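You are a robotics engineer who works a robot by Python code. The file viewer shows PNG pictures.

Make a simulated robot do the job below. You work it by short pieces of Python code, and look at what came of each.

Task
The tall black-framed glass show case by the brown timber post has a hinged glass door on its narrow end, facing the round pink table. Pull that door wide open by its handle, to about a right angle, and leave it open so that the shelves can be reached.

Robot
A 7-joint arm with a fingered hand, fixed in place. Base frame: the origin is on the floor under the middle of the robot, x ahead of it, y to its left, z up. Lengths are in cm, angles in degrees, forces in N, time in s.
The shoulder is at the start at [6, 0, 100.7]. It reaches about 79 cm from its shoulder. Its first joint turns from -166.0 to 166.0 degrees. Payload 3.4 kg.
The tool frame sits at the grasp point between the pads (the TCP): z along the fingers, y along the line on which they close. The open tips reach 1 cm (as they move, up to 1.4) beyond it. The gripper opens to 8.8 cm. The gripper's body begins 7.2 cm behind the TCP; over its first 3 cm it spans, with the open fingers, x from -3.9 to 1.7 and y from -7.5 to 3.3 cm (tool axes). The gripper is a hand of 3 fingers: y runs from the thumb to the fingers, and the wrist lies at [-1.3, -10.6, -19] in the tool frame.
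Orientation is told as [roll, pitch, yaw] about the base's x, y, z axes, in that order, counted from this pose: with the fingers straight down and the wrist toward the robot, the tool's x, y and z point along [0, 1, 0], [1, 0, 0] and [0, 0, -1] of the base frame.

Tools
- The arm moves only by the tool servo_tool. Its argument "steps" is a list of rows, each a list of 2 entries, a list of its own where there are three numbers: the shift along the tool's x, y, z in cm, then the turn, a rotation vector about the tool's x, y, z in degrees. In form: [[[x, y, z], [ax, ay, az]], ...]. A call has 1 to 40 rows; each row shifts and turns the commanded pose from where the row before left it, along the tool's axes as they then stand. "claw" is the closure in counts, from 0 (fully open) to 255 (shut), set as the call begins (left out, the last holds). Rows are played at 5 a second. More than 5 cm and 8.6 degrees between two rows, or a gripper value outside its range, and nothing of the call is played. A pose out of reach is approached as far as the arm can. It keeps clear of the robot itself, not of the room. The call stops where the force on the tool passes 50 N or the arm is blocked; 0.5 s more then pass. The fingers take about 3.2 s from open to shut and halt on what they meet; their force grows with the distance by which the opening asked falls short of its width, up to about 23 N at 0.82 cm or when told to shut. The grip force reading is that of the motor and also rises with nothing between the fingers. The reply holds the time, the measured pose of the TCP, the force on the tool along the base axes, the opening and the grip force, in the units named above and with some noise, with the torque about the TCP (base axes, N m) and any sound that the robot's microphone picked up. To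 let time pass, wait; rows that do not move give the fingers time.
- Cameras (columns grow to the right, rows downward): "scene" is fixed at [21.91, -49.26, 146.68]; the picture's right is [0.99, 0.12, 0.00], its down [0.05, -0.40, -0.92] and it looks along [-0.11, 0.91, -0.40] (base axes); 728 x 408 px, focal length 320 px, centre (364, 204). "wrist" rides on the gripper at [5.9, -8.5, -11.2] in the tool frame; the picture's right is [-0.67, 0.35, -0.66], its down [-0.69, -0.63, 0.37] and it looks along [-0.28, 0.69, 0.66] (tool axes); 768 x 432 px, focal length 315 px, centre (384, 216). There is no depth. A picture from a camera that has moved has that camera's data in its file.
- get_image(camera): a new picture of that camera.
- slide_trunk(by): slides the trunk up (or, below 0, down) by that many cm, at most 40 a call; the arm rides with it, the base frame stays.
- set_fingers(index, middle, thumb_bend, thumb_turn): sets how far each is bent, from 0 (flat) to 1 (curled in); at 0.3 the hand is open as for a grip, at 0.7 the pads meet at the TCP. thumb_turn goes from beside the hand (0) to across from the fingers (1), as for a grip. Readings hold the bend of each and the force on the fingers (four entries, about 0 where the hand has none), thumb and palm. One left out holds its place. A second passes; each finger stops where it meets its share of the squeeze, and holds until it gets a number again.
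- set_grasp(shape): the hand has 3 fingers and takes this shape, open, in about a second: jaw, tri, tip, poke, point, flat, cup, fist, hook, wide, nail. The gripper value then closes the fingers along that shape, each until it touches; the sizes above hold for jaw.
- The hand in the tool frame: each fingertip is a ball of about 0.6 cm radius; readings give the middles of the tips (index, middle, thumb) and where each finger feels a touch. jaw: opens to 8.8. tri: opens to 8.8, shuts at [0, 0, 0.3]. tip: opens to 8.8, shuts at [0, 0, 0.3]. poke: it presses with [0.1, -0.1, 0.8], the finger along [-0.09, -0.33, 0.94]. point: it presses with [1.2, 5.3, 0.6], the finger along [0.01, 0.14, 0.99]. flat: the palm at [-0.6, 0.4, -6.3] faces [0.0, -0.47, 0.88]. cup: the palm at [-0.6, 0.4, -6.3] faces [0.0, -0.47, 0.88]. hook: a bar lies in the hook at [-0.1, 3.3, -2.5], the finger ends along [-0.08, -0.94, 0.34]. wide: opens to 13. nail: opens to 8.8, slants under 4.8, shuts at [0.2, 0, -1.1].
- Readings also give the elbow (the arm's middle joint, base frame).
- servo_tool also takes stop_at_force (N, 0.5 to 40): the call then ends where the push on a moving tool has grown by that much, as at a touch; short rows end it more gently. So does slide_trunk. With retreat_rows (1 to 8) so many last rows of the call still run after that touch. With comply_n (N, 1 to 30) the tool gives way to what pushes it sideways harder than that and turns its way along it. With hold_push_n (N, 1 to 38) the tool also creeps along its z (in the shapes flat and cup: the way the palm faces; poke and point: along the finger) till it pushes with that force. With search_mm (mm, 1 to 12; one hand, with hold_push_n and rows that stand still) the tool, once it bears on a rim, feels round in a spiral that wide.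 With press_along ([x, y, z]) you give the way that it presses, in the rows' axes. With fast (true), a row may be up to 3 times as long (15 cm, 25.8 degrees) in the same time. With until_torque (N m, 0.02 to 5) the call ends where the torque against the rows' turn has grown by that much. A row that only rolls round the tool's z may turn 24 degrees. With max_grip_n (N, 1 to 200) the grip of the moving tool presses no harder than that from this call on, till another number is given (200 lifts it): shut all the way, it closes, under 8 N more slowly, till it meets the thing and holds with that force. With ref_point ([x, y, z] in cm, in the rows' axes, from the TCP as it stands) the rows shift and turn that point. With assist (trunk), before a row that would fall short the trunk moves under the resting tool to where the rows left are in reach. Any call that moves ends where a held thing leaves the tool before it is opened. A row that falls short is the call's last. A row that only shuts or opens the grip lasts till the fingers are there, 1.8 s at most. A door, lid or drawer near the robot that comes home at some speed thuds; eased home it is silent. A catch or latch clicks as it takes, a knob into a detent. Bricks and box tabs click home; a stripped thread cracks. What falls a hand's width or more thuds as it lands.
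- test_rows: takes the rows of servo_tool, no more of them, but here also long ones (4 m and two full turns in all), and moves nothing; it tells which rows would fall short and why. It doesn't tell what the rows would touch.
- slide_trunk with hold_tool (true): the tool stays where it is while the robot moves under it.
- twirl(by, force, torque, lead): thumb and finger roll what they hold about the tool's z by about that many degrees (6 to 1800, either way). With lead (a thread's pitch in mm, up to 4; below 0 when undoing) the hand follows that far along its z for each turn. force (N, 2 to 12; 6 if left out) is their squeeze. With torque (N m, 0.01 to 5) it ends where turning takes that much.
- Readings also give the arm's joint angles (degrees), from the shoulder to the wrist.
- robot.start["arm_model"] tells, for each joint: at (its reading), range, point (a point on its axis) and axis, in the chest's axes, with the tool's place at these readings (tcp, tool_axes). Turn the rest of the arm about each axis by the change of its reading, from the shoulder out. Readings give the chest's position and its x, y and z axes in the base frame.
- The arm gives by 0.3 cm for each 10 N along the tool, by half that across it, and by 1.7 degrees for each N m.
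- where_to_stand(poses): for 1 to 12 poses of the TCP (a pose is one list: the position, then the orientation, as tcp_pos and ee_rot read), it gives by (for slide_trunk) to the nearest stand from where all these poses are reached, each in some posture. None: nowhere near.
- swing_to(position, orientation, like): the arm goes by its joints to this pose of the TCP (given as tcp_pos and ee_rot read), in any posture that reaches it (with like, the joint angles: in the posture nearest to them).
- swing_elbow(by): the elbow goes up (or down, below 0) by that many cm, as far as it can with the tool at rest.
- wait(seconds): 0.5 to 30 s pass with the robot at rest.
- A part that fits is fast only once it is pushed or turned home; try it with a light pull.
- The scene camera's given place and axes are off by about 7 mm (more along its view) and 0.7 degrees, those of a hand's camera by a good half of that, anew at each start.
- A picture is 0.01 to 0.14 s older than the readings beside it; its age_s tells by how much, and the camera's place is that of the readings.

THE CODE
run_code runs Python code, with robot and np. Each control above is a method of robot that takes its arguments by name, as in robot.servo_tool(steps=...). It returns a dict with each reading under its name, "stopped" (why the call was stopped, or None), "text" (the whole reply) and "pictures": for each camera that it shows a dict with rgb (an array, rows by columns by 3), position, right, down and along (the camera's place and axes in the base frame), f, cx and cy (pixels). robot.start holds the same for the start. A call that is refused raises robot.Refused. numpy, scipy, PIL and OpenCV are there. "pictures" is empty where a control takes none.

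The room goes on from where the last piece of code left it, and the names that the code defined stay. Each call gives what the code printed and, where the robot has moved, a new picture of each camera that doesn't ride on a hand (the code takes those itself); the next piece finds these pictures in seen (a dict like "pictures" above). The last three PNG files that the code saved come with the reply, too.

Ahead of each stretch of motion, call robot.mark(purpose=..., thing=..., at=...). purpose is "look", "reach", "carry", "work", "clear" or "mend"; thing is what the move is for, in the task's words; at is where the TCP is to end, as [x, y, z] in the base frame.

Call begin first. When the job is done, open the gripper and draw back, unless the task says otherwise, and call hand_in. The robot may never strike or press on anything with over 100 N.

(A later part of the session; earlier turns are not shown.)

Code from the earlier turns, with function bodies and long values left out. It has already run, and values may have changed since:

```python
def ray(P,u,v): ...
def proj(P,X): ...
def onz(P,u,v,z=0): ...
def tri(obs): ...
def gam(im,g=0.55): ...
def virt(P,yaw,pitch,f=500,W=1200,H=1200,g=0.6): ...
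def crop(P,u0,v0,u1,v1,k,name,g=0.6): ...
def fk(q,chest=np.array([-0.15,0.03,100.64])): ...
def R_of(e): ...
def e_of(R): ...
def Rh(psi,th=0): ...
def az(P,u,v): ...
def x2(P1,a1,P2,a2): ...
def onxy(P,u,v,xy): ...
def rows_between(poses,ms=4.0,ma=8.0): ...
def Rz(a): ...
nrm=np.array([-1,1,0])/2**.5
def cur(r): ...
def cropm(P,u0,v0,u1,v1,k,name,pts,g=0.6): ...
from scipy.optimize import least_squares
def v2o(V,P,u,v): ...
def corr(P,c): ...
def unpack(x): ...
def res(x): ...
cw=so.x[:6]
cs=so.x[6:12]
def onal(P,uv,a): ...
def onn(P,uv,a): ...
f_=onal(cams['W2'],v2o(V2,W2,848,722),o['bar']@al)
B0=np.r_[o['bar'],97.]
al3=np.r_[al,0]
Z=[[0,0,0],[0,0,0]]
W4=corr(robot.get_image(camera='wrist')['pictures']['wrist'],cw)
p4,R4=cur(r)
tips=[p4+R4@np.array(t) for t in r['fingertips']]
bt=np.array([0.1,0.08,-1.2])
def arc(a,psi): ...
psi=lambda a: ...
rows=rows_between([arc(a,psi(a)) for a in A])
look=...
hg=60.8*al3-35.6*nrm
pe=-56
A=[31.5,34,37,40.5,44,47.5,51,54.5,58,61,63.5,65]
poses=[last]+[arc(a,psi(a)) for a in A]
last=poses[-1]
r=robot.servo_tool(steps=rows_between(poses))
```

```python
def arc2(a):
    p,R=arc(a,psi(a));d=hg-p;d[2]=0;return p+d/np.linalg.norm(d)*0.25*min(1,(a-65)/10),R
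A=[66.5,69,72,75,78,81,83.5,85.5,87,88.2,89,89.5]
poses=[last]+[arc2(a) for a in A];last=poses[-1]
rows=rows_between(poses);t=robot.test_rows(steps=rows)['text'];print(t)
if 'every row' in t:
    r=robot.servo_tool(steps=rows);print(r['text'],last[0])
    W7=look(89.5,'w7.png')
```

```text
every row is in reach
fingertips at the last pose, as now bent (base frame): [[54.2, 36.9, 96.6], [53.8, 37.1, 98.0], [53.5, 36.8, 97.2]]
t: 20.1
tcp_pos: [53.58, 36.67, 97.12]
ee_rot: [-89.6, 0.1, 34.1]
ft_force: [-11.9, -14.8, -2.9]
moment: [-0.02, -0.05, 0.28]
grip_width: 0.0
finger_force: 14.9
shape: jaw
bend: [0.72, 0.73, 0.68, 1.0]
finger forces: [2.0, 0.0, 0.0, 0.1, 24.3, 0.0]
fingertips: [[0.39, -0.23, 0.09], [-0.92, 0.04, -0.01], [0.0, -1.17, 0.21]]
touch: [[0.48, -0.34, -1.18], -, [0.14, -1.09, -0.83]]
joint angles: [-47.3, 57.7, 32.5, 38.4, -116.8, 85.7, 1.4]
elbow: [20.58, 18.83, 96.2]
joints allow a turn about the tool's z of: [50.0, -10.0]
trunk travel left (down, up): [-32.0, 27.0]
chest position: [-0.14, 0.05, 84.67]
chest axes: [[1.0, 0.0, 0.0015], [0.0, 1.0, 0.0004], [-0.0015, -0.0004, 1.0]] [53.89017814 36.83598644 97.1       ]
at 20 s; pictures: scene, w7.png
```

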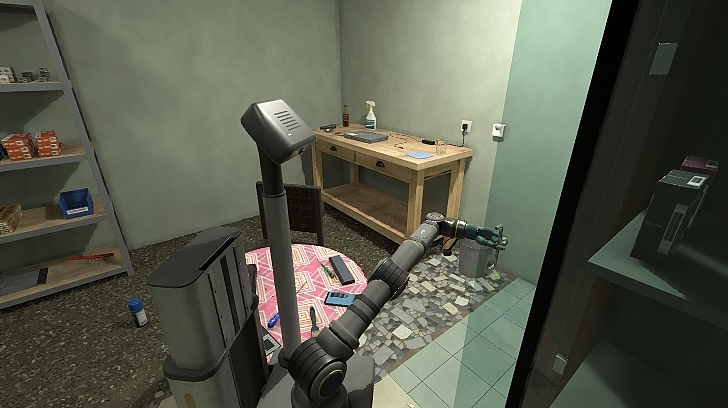

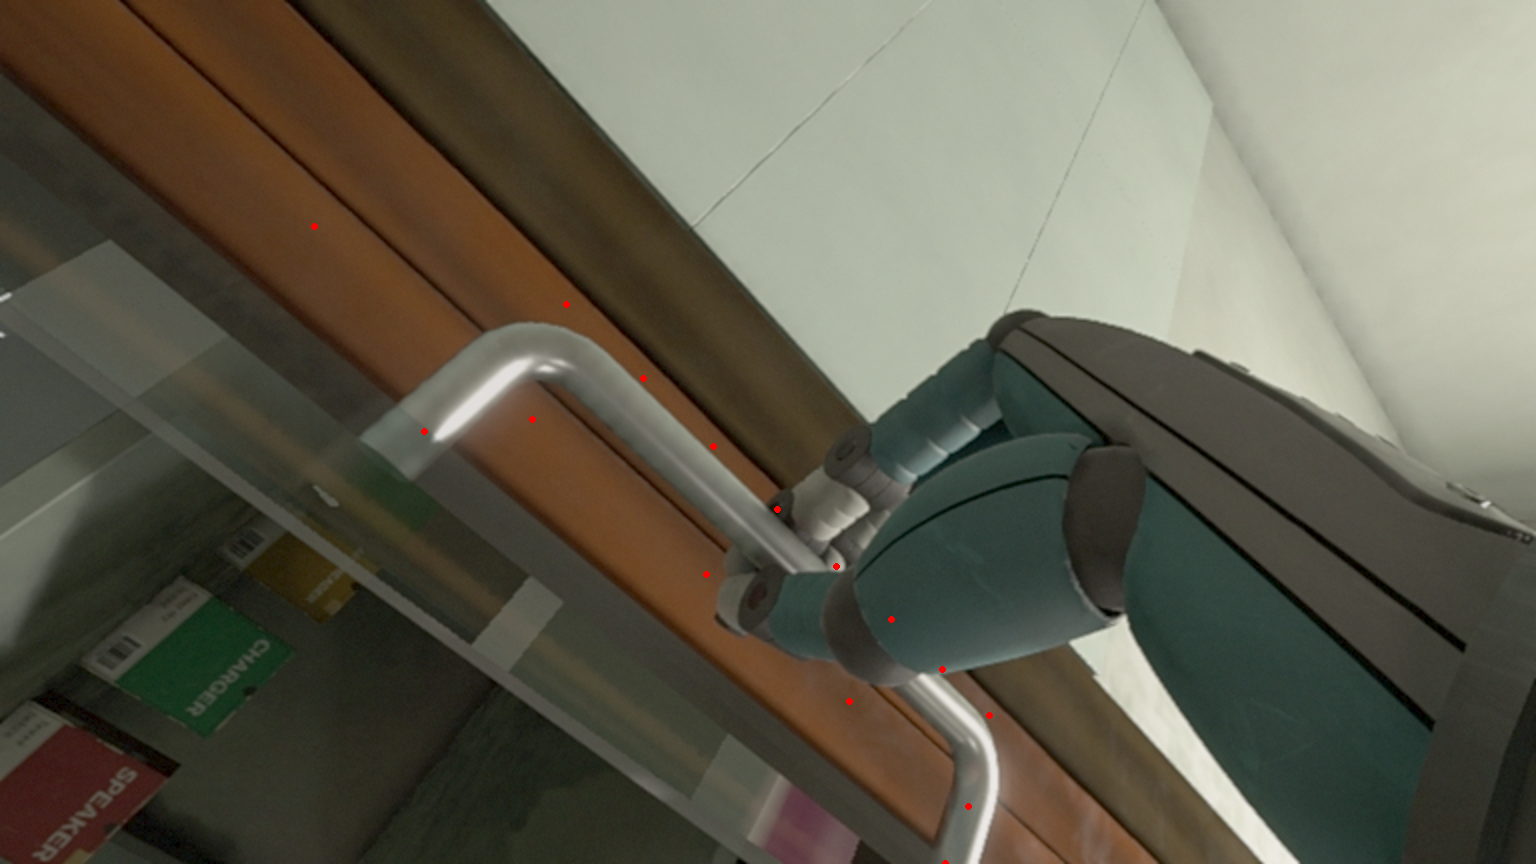

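```python
S7=corr(seen['scene'],cs)
def ang_fit(P,uvs,X):
    def f(a):
        d=(hg+Rz(-a[0])@(X-hg)-P['position'])[:2];n=np.array([-d[1],d[0],0])/np.linalg.norm(d);return [ray(P,*uv)@n for uv in uvs]
    return least_squares(f,[87]).x
E=32.2*al3-35.2*nrm
print('bar',ang_fit(W7,[(320,207.5),(370,256.5)],B0),'edge',ang_fit(W7,[(100,117),(300,287)],E))
cropm(S7,400,150,600,350,5,'s7.png',[hg+Rz(-87.3)@(X-hg) for X in [B0+[0,0,z] for z in (-7,0,7)]+[E+[0,0,z] for z in range(60,130,10)]])
d=Rz(-87.3)@(-al3);n2=Rz(-87.3)@nrm;P0=last[0]
out=[last]+[(P0+s*d+t*n2,Rh(ps)) for s,t,ps in[(0.8,0,-55.3),(2.2,0,-54),(4,0,-51.8),(6,0,-49),(8.5,0,-45.5),(11,-.4,-42),(13.5,-1.3,-39),(15.8,-2.6,-36.5),(17.5,-4,-34.5),(18.5,-5,-33.5)]]
print(robot.test_rows(steps=rows_between(out))['text'],out[-1][0],hg+Rz(-87.3)@(E-hg))
```

```text
bar [87.84959048] edge [87.66363458]
every row is in reach
fingertips at the last pose, as now bent (base frame): [[36.6, 45.4, 96.7], [36.7, 45.8, 98.0], [36.3, 44.7, 97.1]] [36.84194032 45.58856246 97.1       ] [47.2808494  37.36310121  0.        ]
at 20 s; pictures: scene, s7.png
```

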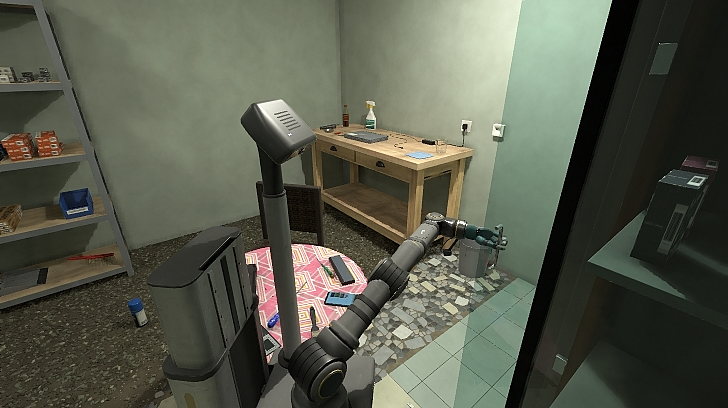

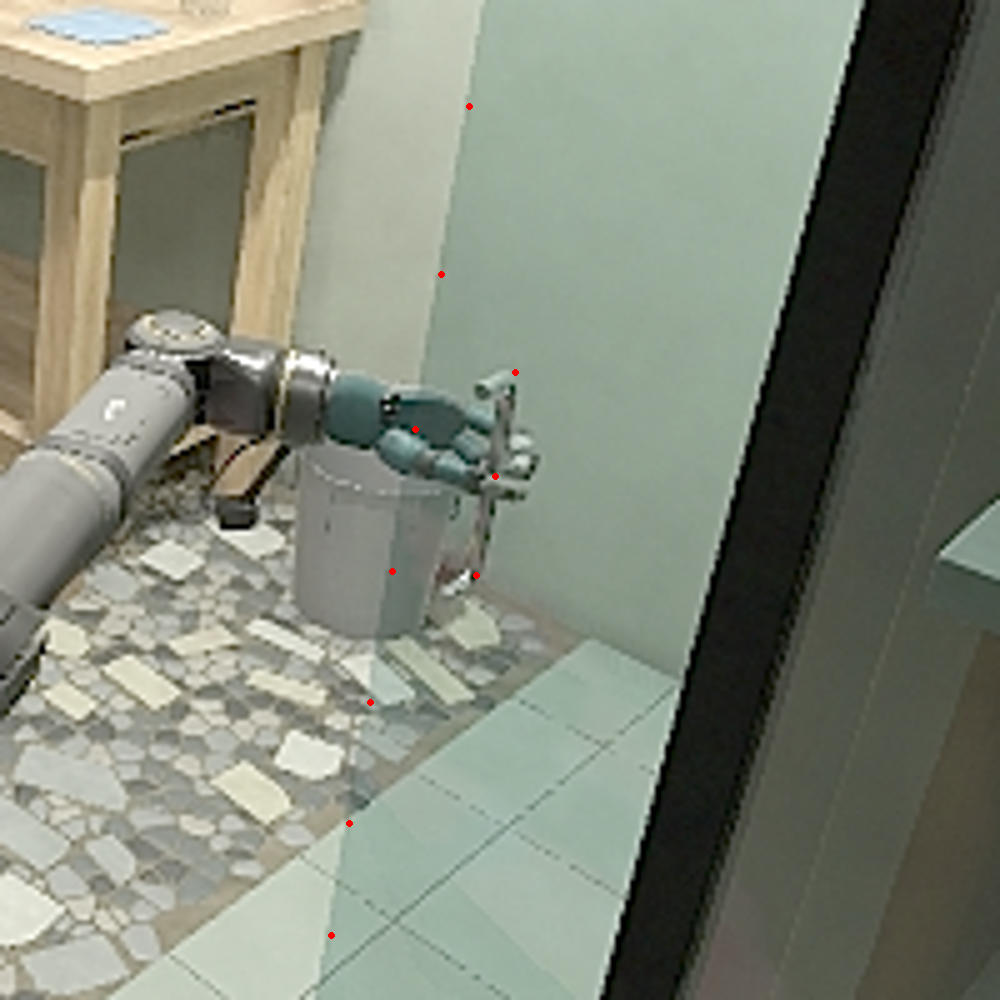

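```python
robot.mark(purpose='clear',thing='handle of the glass door',at=out[-1][0].round(1).tolist())
r=robot.servo_tool(steps=[Z],claw=128);print(r['text'])
W8=look(87.7,'w8.png')
```

```text
t: 22.7
tcp_pos: [53.57, 36.7, 97.04]
ee_rot: [-89.7, 0.1, 34.1]
ft_force: [0.0, -0.4, 0.2]
mean force: [-1.47, -2.09, -0.41]
moment: [0.0, -0.02, 0.01]
grip_width: 4.3
finger_force: 0.0
shape: jaw
bend: [0.5, 0.5, 0.51, 1.0]
finger forces: [0.0, 0.0, 0.0, 0.0, 0.1, 0.0]
fingertips: [[0.48, 2.68, 0.38], [-0.88, 2.83, 0.24], [0.02, -2.91, 0.18]]
joint angles: [-46.8, 56.8, 32.4, 40.1, -116.6, 85.9, 2.2]
elbow: [21.1, 18.42, 96.64]
joints allow a turn about the tool's z of: [50.0, -10.0]
trunk travel left (down, up): [-32.0, 27.0]
chest position: [-0.09, 0.21, 84.6]
chest axes: [[1.0, 0.0, 0.0002], [0.0, 1.0, -0.0014], [-0.0002, 0.0014, 1.0]]
at 23 s; pictures: scene, w8.png
```

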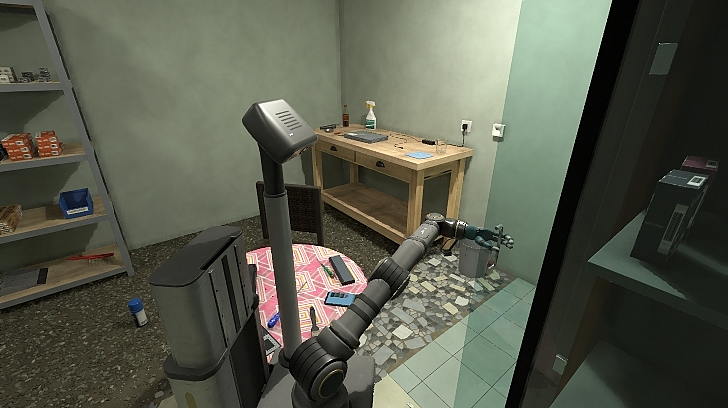

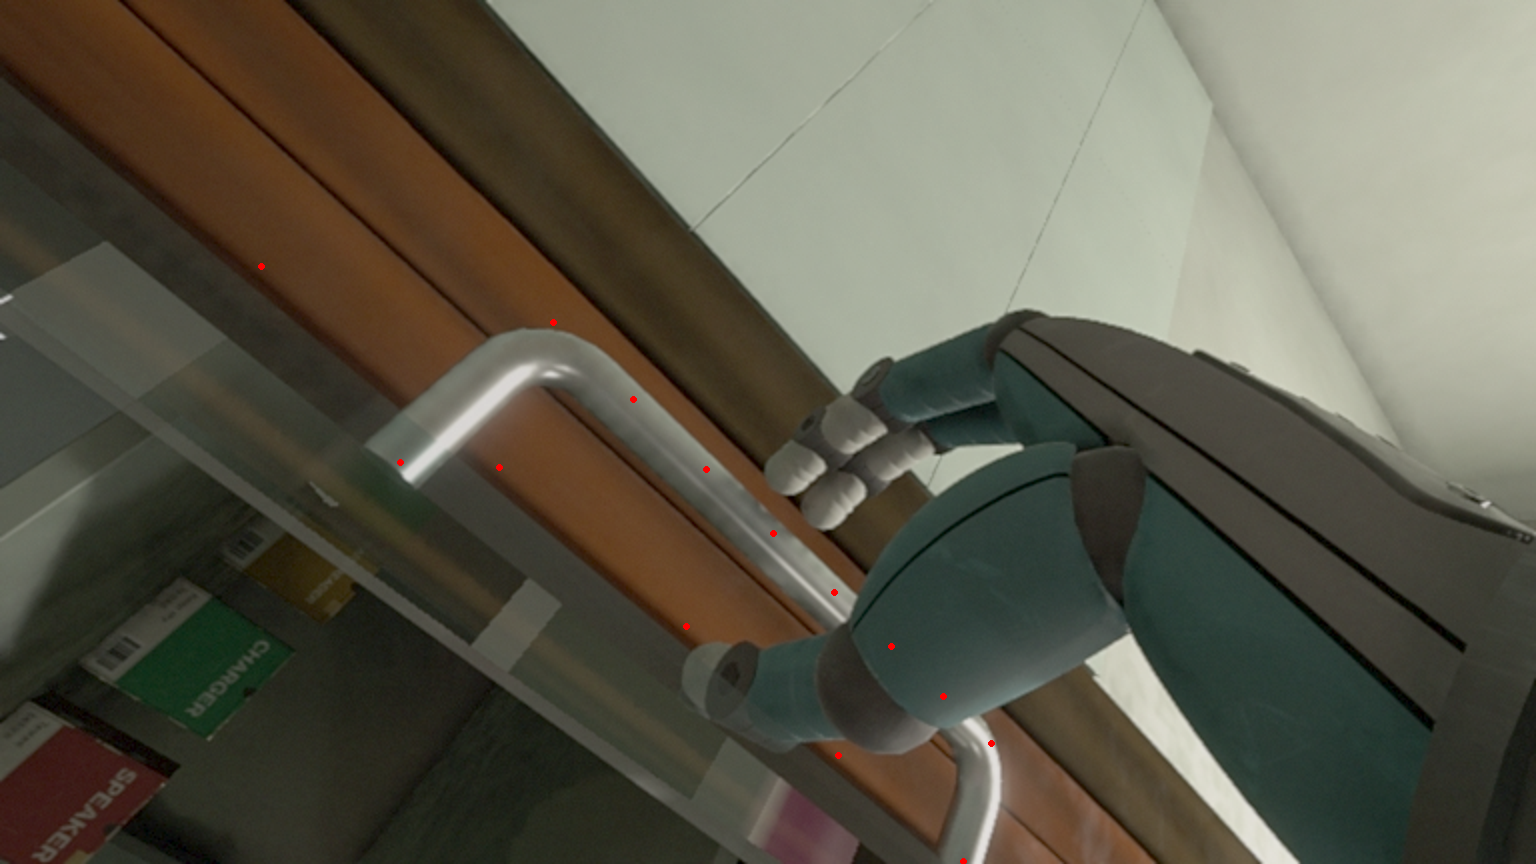

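```python
P0,Rc=cur(r)
out=[(P0,Rc)]+[(P0+s*d+t*n2,Rh(ps)) for s,t,ps in[(0.8,.25,-55.3),(2.2,.45,-54),(4,.6,-51.8),(6,.7,-49),(8.5,.5,-45.5),(11,0,-42),(13.5,-1,-39),(15.8,-2.3,-36.5),(17.5,-3.7,-34.5),(18.5,-4.7,-33.5)]]
rows=rows_between(out);t=robot.test_rows(steps=rows)['text'];print(t)
if 'every row' in t:
    r=robot.servo_tool(steps=rows);print(r['text'])
    W9=look(87.4,'w9.png')
```

```text
every row is in reach
fingertips at the last pose, as now bent (base frame): [[38.7, 48.0, 96.5], [38.7, 48.2, 97.9], [35.4, 43.5, 97.0]]
t: 25.3
tcp_pos: [36.75, 46.07, 96.85]
ee_rot: [-90.3, -0.2, 56.5]
ft_force: [-0.8, 0.8, -0.3]
moment: [0.01, 0.03, -0.01]
grip_width: 4.36
finger_force: 0.1
shape: jaw
bend: [0.5, 0.5, 0.5, 1.0]
finger forces: [0.0, 0.0, 0.1, 0.1, 0.0, 0.1]
fingertips: [[0.48, 2.68, 0.38], [-0.88, 2.83, 0.24], [0.02, -2.91, 0.18]]
joint angles: [-54.4, 40.4, 39.2, 72.2, -115.6, 89.4, 14.3]
elbow: [15.32, 16.68, 102.8]
joints allow a turn about the tool's z of: [90.0, -50.0]
trunk travel left (down, up): [-32.0, 27.0]
chest position: [-0.12, 0.21, 84.63]
chest axes: [[1.0, 0.0, 0.0006], [0.0, 1.0, -0.0014], [-0.0006, 0.0014, 1.0]]
at 25 s; pictures: scene, w9.png
```

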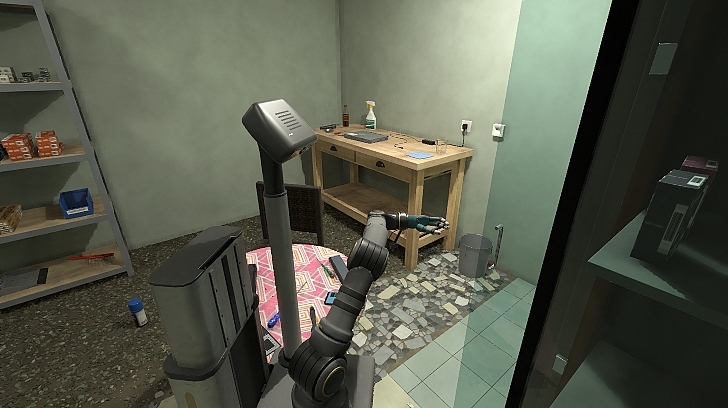

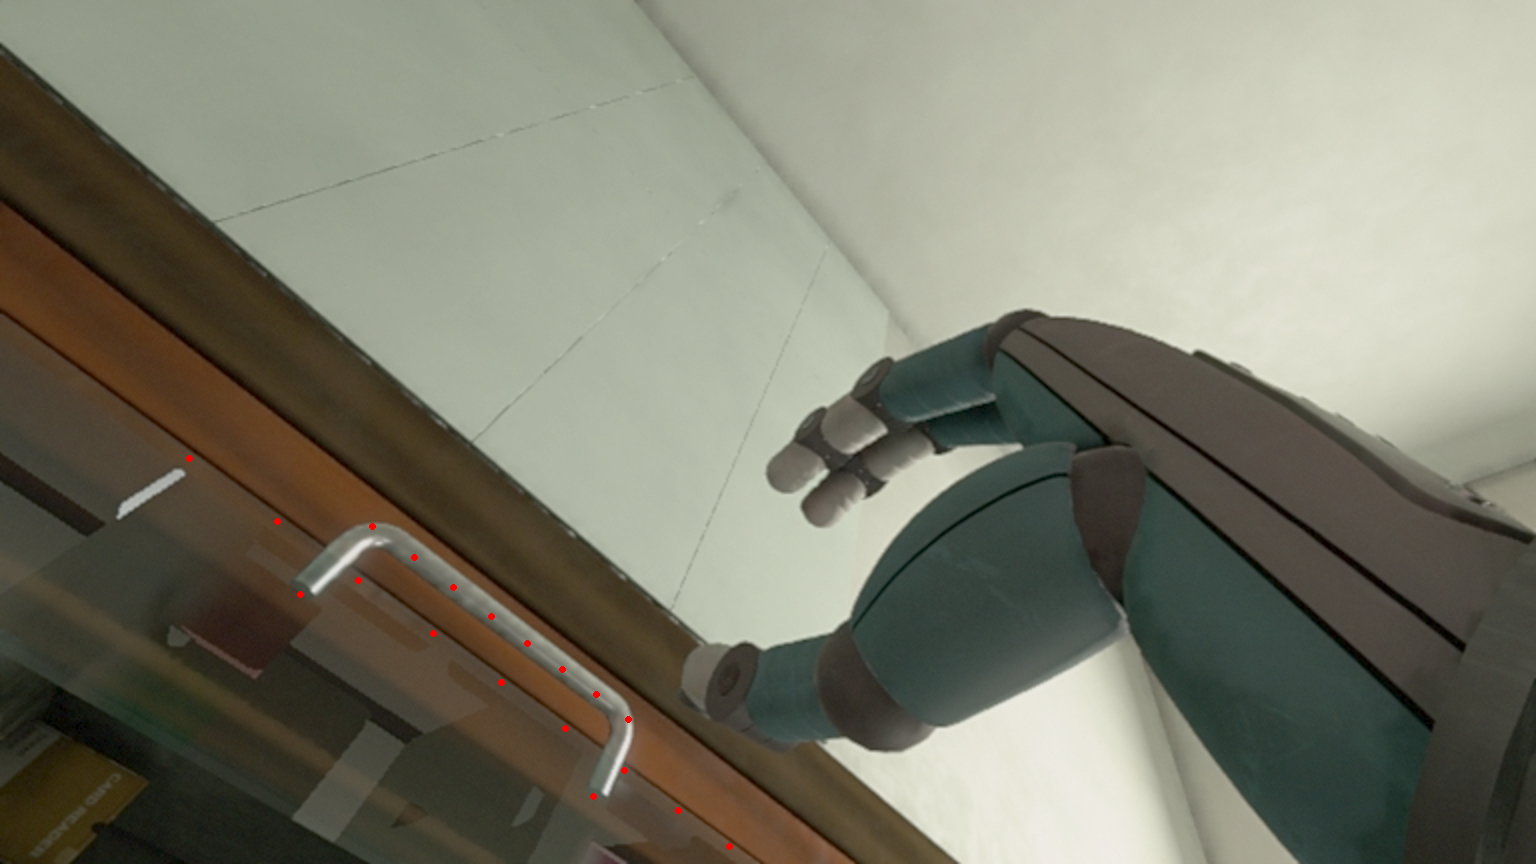

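Request:
hand_in()

```text
Handed in.
```

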